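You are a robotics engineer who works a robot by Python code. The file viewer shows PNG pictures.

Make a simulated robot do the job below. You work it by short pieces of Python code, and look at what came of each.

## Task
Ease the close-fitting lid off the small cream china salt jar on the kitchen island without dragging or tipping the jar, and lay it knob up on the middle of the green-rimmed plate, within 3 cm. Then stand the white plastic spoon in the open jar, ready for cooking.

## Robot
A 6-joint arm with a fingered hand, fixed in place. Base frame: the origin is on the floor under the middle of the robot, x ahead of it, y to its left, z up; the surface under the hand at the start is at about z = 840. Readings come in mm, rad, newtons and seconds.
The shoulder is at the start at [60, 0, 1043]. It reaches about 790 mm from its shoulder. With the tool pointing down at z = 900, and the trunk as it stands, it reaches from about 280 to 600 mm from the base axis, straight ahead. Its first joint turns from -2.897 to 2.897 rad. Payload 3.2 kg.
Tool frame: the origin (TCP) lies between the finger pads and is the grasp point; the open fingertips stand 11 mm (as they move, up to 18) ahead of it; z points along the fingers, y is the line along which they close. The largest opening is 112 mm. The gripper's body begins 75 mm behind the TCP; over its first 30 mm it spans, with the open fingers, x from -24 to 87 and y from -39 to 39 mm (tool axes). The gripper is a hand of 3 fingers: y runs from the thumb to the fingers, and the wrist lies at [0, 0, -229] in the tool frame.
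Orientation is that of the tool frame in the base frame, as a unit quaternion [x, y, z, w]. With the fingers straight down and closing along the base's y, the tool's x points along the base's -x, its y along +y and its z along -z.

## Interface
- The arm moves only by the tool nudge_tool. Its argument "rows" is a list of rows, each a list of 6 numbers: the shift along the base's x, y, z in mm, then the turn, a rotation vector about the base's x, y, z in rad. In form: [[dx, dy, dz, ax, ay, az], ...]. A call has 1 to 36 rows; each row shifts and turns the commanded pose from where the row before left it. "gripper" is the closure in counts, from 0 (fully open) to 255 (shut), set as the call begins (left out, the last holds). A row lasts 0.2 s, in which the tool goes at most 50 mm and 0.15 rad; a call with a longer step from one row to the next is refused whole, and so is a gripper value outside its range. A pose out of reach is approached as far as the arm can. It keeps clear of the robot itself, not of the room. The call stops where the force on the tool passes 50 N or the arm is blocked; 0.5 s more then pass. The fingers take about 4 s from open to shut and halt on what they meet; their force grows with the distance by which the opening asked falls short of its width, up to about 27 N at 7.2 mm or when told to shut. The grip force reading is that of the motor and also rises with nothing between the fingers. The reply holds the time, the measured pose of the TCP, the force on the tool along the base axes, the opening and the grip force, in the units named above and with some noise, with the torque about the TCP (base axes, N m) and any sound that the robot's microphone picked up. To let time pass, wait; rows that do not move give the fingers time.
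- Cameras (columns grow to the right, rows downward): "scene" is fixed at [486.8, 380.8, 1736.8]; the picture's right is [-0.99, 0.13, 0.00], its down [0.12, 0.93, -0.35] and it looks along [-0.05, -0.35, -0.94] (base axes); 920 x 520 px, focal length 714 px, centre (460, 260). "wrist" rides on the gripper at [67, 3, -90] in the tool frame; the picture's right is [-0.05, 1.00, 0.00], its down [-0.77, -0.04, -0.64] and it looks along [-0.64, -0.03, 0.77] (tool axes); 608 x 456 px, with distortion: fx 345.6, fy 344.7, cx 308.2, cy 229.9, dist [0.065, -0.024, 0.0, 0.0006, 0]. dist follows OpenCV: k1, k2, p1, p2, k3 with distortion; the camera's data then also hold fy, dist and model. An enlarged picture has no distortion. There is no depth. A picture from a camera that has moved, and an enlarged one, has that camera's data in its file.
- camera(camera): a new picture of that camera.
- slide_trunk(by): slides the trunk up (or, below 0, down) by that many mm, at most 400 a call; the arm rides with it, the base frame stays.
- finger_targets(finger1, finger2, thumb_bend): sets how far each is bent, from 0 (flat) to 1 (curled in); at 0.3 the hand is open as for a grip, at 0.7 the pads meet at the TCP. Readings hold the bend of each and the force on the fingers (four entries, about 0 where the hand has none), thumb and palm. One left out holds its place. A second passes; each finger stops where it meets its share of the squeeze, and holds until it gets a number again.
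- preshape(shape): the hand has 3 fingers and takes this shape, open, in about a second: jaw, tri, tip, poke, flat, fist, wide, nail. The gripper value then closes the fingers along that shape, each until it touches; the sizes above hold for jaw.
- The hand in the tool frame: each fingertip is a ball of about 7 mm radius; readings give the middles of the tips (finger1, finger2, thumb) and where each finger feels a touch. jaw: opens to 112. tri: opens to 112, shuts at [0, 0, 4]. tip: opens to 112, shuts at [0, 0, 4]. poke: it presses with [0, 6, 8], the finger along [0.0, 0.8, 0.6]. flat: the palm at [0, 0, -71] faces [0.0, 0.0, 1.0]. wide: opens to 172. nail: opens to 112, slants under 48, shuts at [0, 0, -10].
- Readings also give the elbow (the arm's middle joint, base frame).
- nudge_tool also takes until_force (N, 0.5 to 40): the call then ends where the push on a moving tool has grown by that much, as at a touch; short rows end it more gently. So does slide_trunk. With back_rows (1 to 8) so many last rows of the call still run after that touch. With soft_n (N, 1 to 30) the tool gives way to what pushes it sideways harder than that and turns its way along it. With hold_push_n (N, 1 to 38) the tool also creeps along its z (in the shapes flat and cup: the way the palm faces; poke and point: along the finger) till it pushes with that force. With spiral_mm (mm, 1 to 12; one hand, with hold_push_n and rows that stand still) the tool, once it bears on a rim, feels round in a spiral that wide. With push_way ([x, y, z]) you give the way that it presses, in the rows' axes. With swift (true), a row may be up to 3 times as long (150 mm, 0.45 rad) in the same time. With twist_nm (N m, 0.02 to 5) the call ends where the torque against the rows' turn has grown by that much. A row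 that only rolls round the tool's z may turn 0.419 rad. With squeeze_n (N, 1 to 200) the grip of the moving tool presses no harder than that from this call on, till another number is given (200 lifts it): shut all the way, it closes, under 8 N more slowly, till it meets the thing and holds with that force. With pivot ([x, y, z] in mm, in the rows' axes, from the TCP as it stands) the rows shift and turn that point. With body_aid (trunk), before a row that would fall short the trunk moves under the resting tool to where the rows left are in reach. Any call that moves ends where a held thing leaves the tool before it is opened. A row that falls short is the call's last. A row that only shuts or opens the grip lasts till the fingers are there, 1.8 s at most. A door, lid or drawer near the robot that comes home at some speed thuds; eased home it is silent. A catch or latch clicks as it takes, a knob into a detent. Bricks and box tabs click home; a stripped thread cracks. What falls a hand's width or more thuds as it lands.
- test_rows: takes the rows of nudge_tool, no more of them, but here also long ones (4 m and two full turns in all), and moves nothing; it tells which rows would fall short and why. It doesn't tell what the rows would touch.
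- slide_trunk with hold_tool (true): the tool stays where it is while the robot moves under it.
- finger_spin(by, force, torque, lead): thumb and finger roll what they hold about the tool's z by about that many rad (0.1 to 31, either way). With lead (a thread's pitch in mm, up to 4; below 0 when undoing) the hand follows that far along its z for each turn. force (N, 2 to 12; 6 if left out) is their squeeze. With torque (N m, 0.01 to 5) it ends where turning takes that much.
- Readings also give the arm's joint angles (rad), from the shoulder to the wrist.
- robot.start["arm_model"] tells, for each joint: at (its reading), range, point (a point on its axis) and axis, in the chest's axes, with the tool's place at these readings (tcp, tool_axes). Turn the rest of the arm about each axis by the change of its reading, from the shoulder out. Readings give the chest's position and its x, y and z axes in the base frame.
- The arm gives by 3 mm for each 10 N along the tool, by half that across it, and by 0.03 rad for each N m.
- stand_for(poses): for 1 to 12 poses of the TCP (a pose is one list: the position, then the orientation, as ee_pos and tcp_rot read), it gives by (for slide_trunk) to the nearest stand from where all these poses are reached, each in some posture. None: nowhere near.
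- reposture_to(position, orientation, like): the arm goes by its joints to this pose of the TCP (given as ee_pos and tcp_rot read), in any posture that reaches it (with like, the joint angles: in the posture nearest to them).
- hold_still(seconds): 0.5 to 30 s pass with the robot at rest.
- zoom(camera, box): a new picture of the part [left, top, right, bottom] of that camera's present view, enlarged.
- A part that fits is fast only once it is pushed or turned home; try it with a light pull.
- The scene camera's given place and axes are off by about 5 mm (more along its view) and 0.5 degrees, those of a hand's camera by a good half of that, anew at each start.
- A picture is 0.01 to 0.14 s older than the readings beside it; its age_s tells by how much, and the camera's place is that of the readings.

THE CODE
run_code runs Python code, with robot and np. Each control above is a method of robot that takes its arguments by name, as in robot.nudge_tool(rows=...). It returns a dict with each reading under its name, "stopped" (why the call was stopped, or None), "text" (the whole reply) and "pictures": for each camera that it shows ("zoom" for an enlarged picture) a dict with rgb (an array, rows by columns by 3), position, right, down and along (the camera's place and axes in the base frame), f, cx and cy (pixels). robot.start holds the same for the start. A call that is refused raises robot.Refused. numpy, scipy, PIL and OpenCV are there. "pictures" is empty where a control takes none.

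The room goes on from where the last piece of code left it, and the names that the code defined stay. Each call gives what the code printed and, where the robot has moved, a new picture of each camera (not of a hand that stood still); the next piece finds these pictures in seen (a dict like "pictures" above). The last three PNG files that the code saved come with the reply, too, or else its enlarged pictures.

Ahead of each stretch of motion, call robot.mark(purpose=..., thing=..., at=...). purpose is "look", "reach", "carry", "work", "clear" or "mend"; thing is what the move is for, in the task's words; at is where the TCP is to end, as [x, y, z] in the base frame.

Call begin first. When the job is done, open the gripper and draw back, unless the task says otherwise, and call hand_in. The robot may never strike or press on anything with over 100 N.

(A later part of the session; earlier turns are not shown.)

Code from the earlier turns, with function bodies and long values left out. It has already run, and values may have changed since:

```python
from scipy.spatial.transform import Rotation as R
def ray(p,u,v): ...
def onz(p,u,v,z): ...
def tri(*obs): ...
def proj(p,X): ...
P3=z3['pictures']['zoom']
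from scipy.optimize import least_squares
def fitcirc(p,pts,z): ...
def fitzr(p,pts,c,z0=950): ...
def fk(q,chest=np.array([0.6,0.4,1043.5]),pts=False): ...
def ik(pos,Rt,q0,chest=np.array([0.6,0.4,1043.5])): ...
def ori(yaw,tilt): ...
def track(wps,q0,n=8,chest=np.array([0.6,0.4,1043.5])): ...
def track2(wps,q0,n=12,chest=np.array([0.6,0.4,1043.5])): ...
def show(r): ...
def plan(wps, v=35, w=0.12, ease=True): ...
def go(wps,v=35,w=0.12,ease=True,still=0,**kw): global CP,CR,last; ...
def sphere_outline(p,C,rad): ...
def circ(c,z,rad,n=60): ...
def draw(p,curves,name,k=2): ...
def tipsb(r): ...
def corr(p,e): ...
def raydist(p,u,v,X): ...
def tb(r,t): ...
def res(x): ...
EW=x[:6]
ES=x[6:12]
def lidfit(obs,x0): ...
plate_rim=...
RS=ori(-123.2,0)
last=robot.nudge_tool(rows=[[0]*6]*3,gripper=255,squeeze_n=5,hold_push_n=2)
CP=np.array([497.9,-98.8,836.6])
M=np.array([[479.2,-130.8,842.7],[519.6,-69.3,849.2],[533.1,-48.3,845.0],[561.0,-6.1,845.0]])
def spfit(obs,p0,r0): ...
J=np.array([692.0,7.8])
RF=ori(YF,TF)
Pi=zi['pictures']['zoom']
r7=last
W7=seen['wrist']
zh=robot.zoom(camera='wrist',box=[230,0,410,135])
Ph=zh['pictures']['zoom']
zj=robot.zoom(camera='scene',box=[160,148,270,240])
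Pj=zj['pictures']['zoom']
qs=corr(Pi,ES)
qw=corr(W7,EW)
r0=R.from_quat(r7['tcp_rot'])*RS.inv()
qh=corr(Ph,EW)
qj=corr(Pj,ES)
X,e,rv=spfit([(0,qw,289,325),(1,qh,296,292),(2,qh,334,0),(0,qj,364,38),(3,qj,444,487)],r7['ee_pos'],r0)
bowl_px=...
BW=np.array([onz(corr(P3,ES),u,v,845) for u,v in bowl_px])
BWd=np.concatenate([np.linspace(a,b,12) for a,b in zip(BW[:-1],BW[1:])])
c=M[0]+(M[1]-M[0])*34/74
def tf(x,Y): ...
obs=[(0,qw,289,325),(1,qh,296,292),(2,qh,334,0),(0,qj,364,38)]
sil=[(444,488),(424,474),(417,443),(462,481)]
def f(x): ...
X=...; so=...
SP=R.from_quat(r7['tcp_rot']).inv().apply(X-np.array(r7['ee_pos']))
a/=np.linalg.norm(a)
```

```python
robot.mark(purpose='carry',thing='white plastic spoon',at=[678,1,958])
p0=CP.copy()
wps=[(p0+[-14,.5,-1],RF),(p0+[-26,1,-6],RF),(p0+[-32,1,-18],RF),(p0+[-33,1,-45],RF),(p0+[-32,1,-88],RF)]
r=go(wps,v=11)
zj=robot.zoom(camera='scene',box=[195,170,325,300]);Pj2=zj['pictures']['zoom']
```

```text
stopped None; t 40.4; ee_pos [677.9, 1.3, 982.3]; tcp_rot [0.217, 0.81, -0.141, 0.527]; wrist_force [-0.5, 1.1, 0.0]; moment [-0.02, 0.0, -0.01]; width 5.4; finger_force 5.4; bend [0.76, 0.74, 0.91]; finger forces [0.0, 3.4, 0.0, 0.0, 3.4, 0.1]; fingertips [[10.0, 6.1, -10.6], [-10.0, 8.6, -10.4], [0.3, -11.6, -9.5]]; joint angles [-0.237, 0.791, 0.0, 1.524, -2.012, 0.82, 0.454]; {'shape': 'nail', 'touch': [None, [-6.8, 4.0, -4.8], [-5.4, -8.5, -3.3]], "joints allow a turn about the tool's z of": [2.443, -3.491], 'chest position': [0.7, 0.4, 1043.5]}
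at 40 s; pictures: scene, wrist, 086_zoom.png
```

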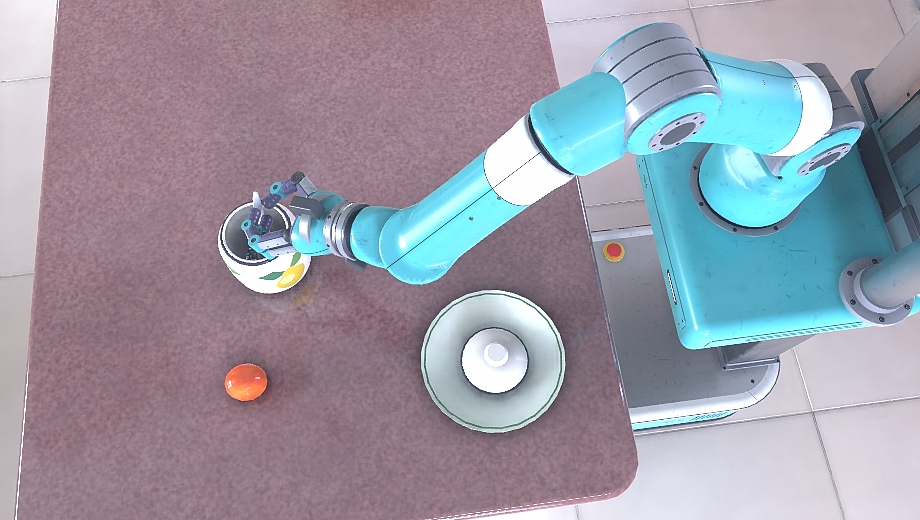

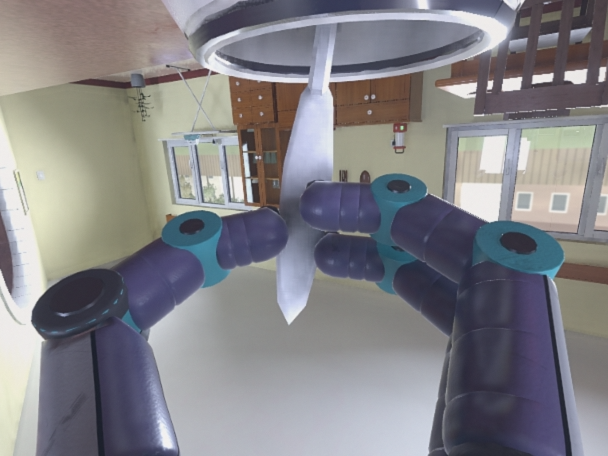

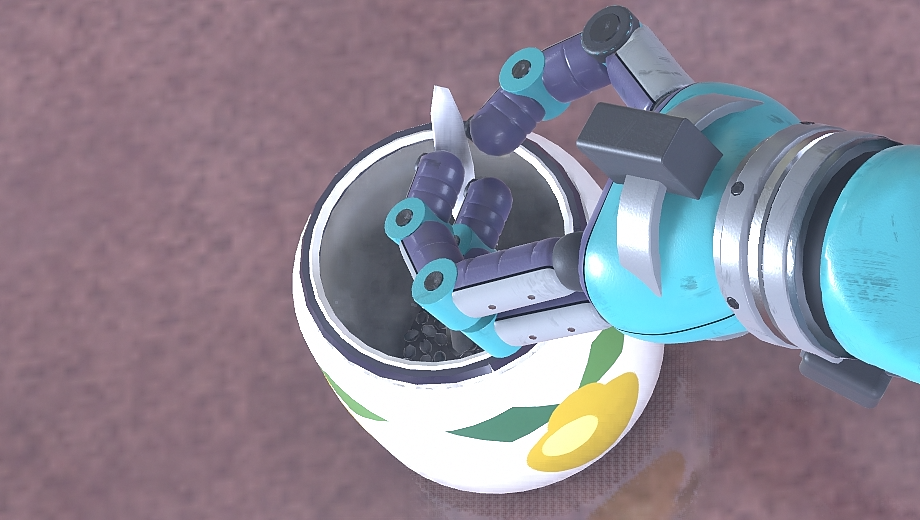

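```python
rows=[[0,0,-4,0,0,0]]*3+[[0,0,-2,0,0,0]]*6
last=robot.nudge_tool(rows=rows,until_force=1.5);show(last)
CP=np.array(last['ee_pos'],float) if last['stopped'] else CP+np.sum(rows,0)[:3]
zj=robot.zoom(camera='scene',box=[195,170,325,300]);Pj2=zj['pictures']['zoom']
```

```text
stopped None; t 42.5; ee_pos [677.3, 0.5, 958.2]; tcp_rot [0.217, 0.81, -0.141, 0.526]; wrist_force [0.1, -0.1, 0.0]; moment [0.0, 0.02, 0.0]; width 3.4; finger_force 4.9; bend [0.76, 0.73, 0.91]; finger forces [0.1, 4.4, 0.0, 0.0, 4.4, 0.1]; fingertips [[9.9, 4.8, -11.6], [-9.7, 8.7, -8.0], [0.3, -11.6, -9.5]]; joint angles [-0.237, 0.841, 0.0, 1.531, -2.082, 0.836, 0.534]; {'shape': 'nail', 'touch': [None, [-7.5, 5.4, -4.4], [-5.8, -6.6, -2.7]], "joints allow a turn about the tool's z of": [2.443, -3.491], 'chest position': [0.6, 0.4, 1043.5]}
at 44 s; pictures: scene, wrist, 089_zoom.png
```

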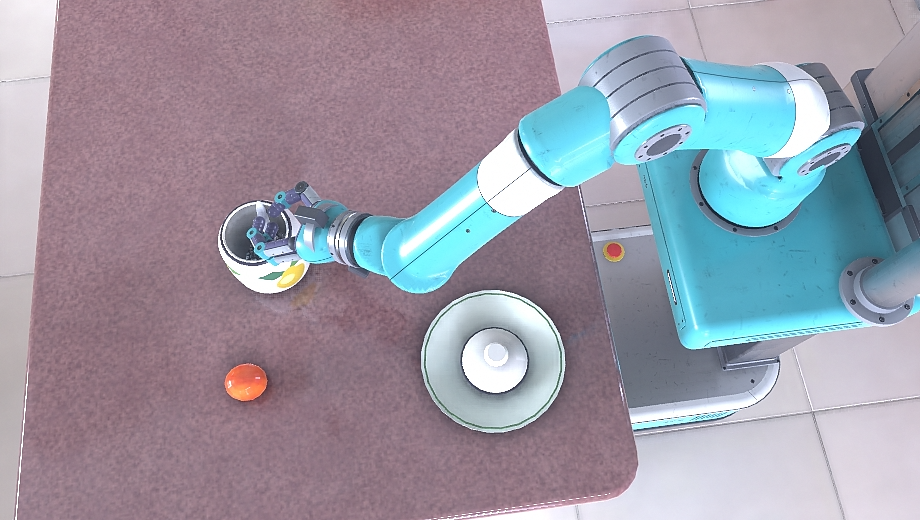

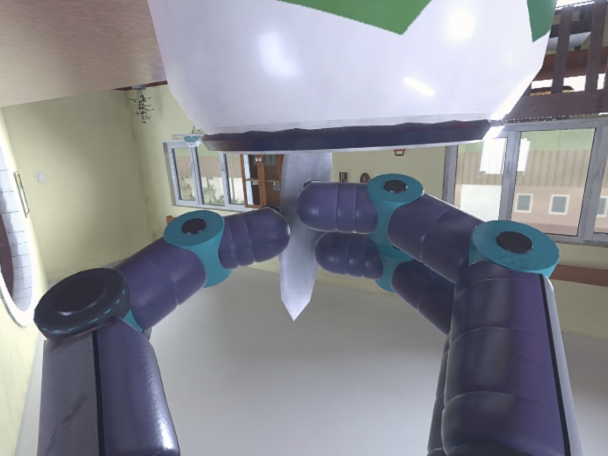

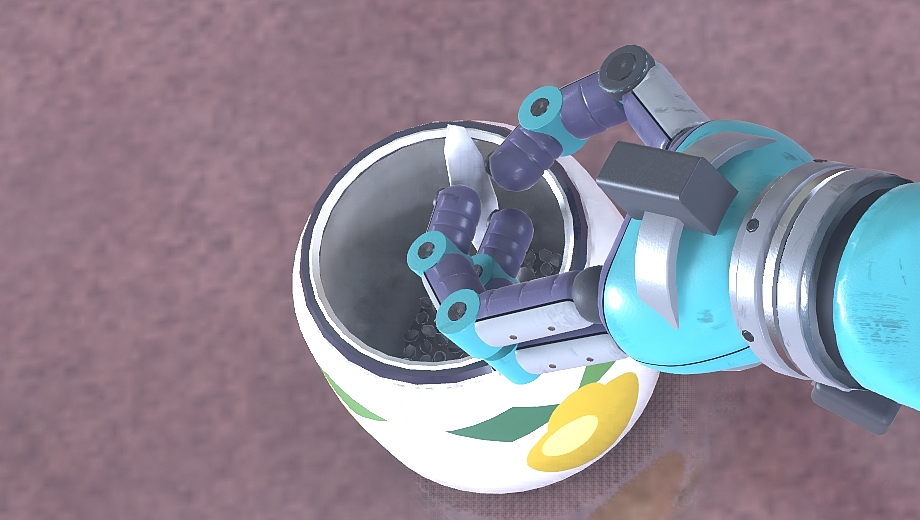

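```python
robot.mark(purpose='clear',thing='white plastic spoon',at=[640,25,1075])
yv=RF.apply([0,-1,0])
rows=[[0,0,0.1,0,0,0]]*3+[[*(yv[:2]*2),1.5,0,0,0]]*5+[[0]*6]
rows=[[float(v) for v in r_] for r_ in rows]
last=robot.nudge_tool(rows=rows,gripper=130);show(last)
CP=np.array(last['ee_pos'],float) if last['stopped'] else CP+np.sum(rows,0)[:3]
zj=robot.zoom(camera='scene',box=[195,170,325,300]);Pj2=zj['pictures']['zoom']
```

```text
stopped None; t 47.3; ee_pos [670.9, -8.1, 966.5]; tcp_rot [0.217, 0.81, -0.141, 0.527]; wrist_force [0.0, 0.1, -0.5]; moment [0.02, 0.0, 0.03]; width 53.8; finger_force 0.0; bend [0.52, 0.53, 0.42]; finger forces [0.1, 0.0, 0.0, 0.0, 0.0, 0.0]; fingertips [[10.3, 33.5, -4.9], [-10.3, 34.0, -6.1], [0.0, -34.9, -7.1]]; joint angles [-0.22, 0.803, 0.0, 1.573, -2.101, 0.826, 0.55]; {'shape': 'nail', "joints allow a turn about the tool's z of": [2.443, -3.491], 'chest position': [0.5, 0.3, 1043.5]}
at 48 s; pictures: scene, wrist, 092_zoom.png
```

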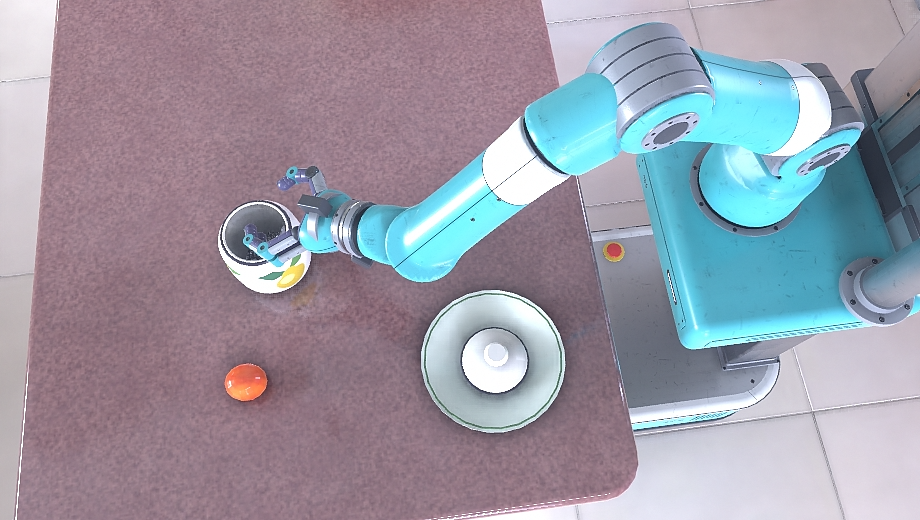

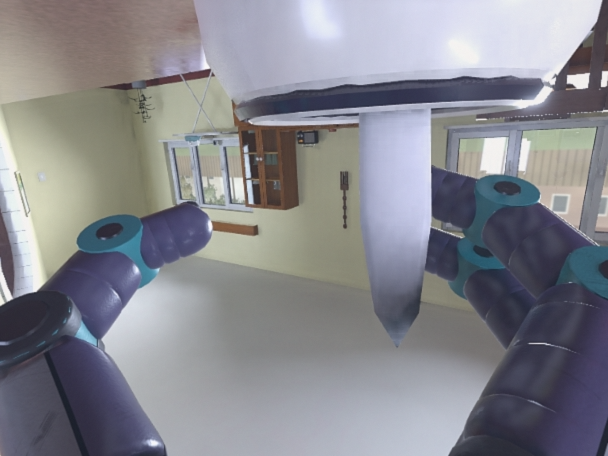

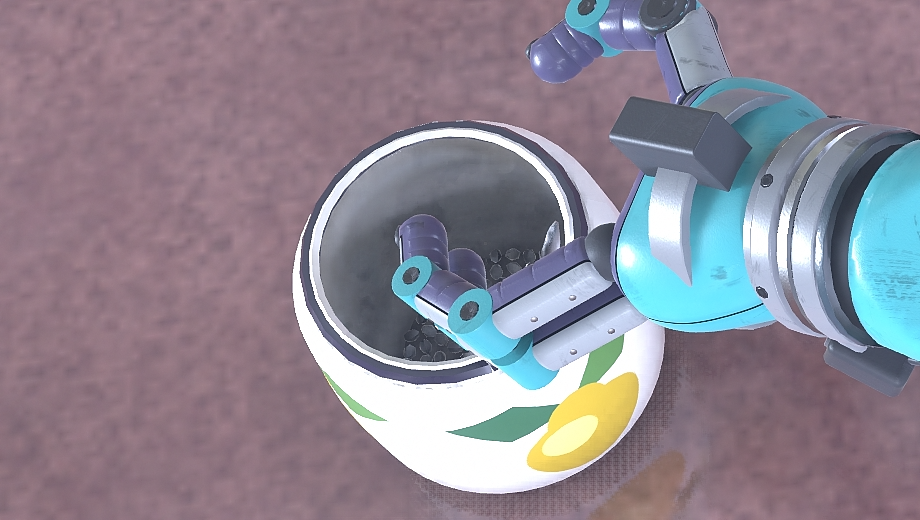

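```python
r8=last;q=corr(seen['wrist'],EW);Rt=R.from_quat(r8['tcp_rot']);P=np.array(r8['ee_pos'])
def atwidth(p,a,b,w):
    o,d1=ray(p,*a);_,d2=ray(p,*b);m=(d1+d2)/np.linalg.norm(d1+d2);return o+m*w/np.linalg.norm(d1-d2)
A=atwidth(q,(359,125),(431,120),15.7);B=atwidth(q,(361,225),(431,222),15.6);print(A,B,np.linalg.norm(A[:2]-J))
o,dd=ray(q,395,110)
for L in (60,65,70,75,80,85): X_=o+dd*L;print(L,X_,np.linalg.norm(X_[:2]-J),Rt.inv().apply(X_-P))
o,dd=ray(q,397,348)
for L in (65,70,75,80,85,90): X_=o+dd*L;print(L,X_,np.linalg.norm(X_[:2]-J),Rt.inv().apply(X_-P),proj(corr(Pj2,ES),X_))
```

```text
[666.517  20.299 941.953] [662.354  22.538 964.507] 28.3829659213968
60 [642.372  28.278 940.639] 53.68699496885676 [ 41.028  17.245 -28.728]
65 [647.121  26.736 940.369] 48.71076128624864 [ 39.296  18.282 -24.154]
70 [651.869  25.195 940.1  ] 43.73828367916908 [ 37.564  19.32  -19.58 ]
75 [656.618  23.653 939.83 ] 38.771007352488866 [ 35.832  20.358 -15.006]
80 [661.367  22.111 939.56 ] 33.81122477621495 [ 34.1    21.395 -10.431]
85 [666.115  20.569 939.29 ] 28.862799386449343 [32.367 22.433 -5.857]
65 [637.286  31.208 979.781] 59.51054169272669 [  7.623  17.253 -49.956] [[597.617 242.413]]
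70 [641.279  30.01  982.543] 55.370963414616426 [  3.455  18.211 -47.367] [[581.324 236.45 ]]
75 [645.271  28.812 985.304] 51.23599944159685 [ -0.714  19.169 -44.777] [[564.936 230.453]]
80 [649.263  27.614 988.066] 47.10686489792456 [ -4.882  20.128 -42.188] [[548.454 224.421]]
85 [653.255  26.417 990.828] 42.98523973015381 [ -9.051  21.086 -39.598] [[531.877 218.354]]
90 [657.247  25.219 993.59 ] 38.87351259176047 [-13.219  22.045 -37.009] [[515.203 212.252]]
at 48 s; pictures: none, as the robot has not moved
```

```python
robot.mark(purpose='clear',thing='white plastic spoon',at=[590,35,1090])
p0=CP.copy()
wps=[(p0+[3,5,30],RF),(p0+[2,8,62],RF),(p0+[-15,16,92],RF),([590,35,1090],RF)]
r=go(wps,v=20,gripper=0)
zj=robot.zoom(camera='scene',box=[190,180,345,310]);Pk=zj['pictures']['zoom']
zf=robot.zoom(camera='scene',box=[400,280,585,440]);Pf=zf['pictures']['zoom']
```

```text
stopped None; t 50.6; ee_pos [589.9, 35.2, 1089.9]; tcp_rot [0.217, 0.81, -0.141, 0.526]; wrist_force [-0.2, 0.0, -0.1]; moment [0.05, 0.01, -0.02]; width 111.1; finger_force 0.0; bend [0.3, 0.3, 0.31]; finger forces [0.0, 0.0, 0.0, 0.0, 0.1, 0.0]; fingertips [[9.7, 62.2, 5.1], [-10.0, 62.7, 4.6], [0.1, -63.8, 2.8]]; joint angles [-0.38, 0.38, 0.0, 1.799, -1.803, 0.934, 0.209]; {'shape': 'nail', "joints allow a turn about the tool's z of": [2.793, -3.142], 'chest position': [0.6, 0.4, 1043.5]}
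at 51 s; pictures: scene, wrist, 095_zoom.png, 096_zoom.png
```

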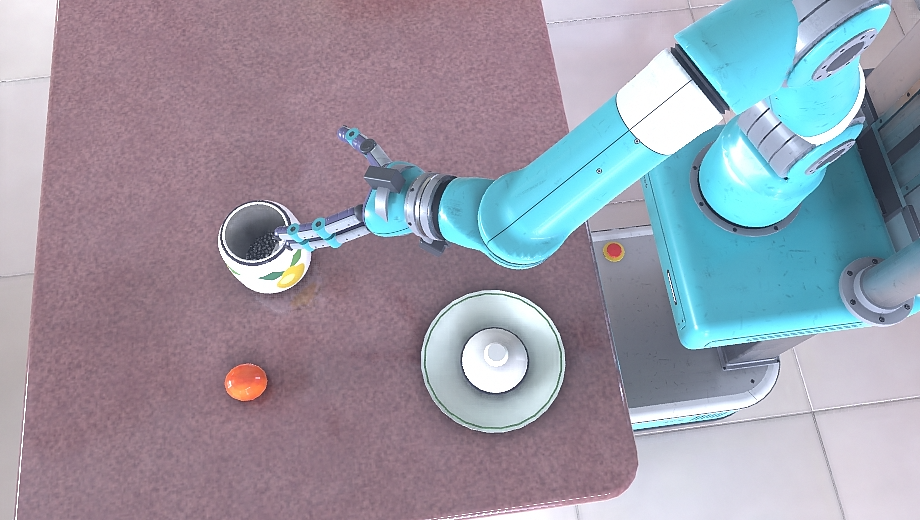

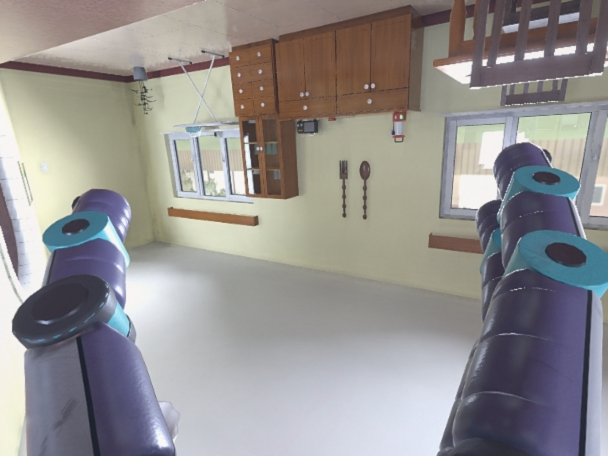

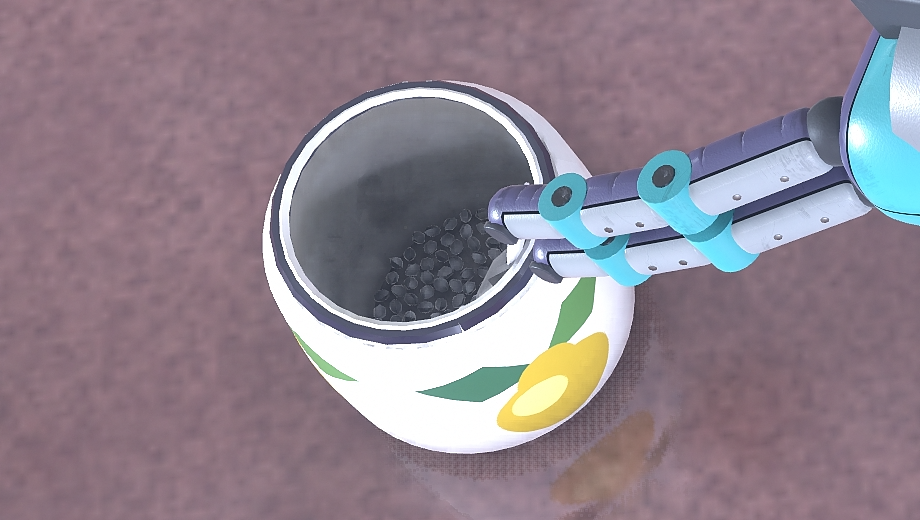

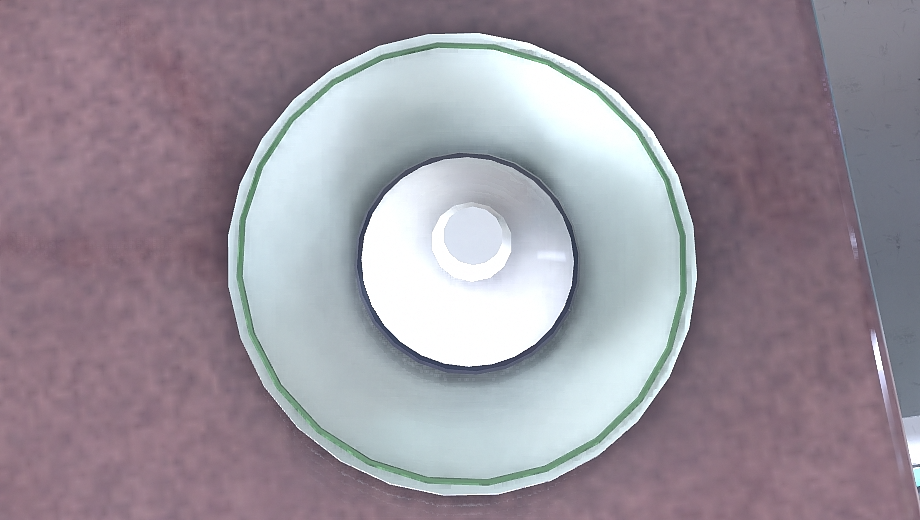

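```python
lidpts=[(361,262),(378,204),(420,168),(467,157),(520,171),(558,208),(574,262),(558,318),(520,353),(467,367),(415,352),(376,316)]
cl,e=fitcirc(corr(Pf,ES),lidpts,857);cp,_=fitcirc(corr(Pf,ES),plate_rim,858);print(cl,cp,np.linalg.norm(cl[:2]-cp[:2]))
zz=robot.zoom(camera='scene',box=[235,205,325,275])
```

```text
[422.146 183.247  40.813] [423.964 181.557  90.174] 2.482176481266868
at 51 s; pictures: 098_zoom.png
```

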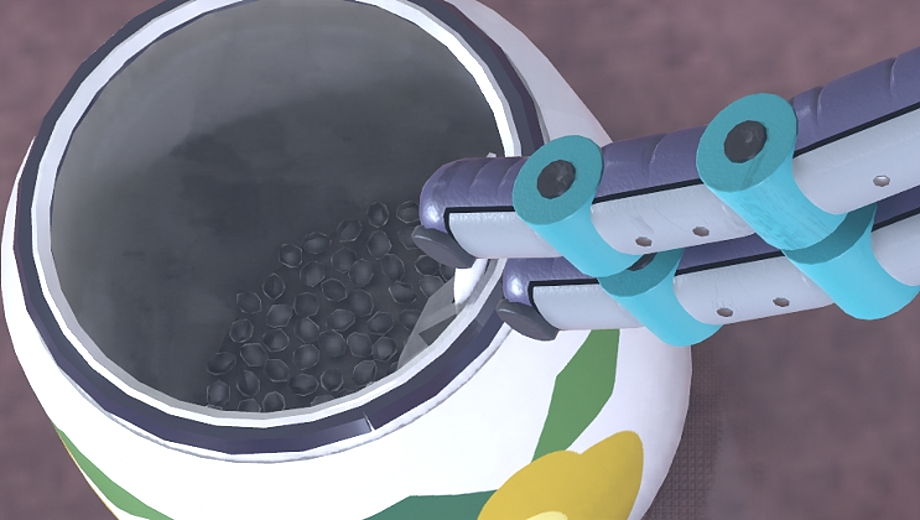

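Request:
hand_in()

```text
Handed in.
```

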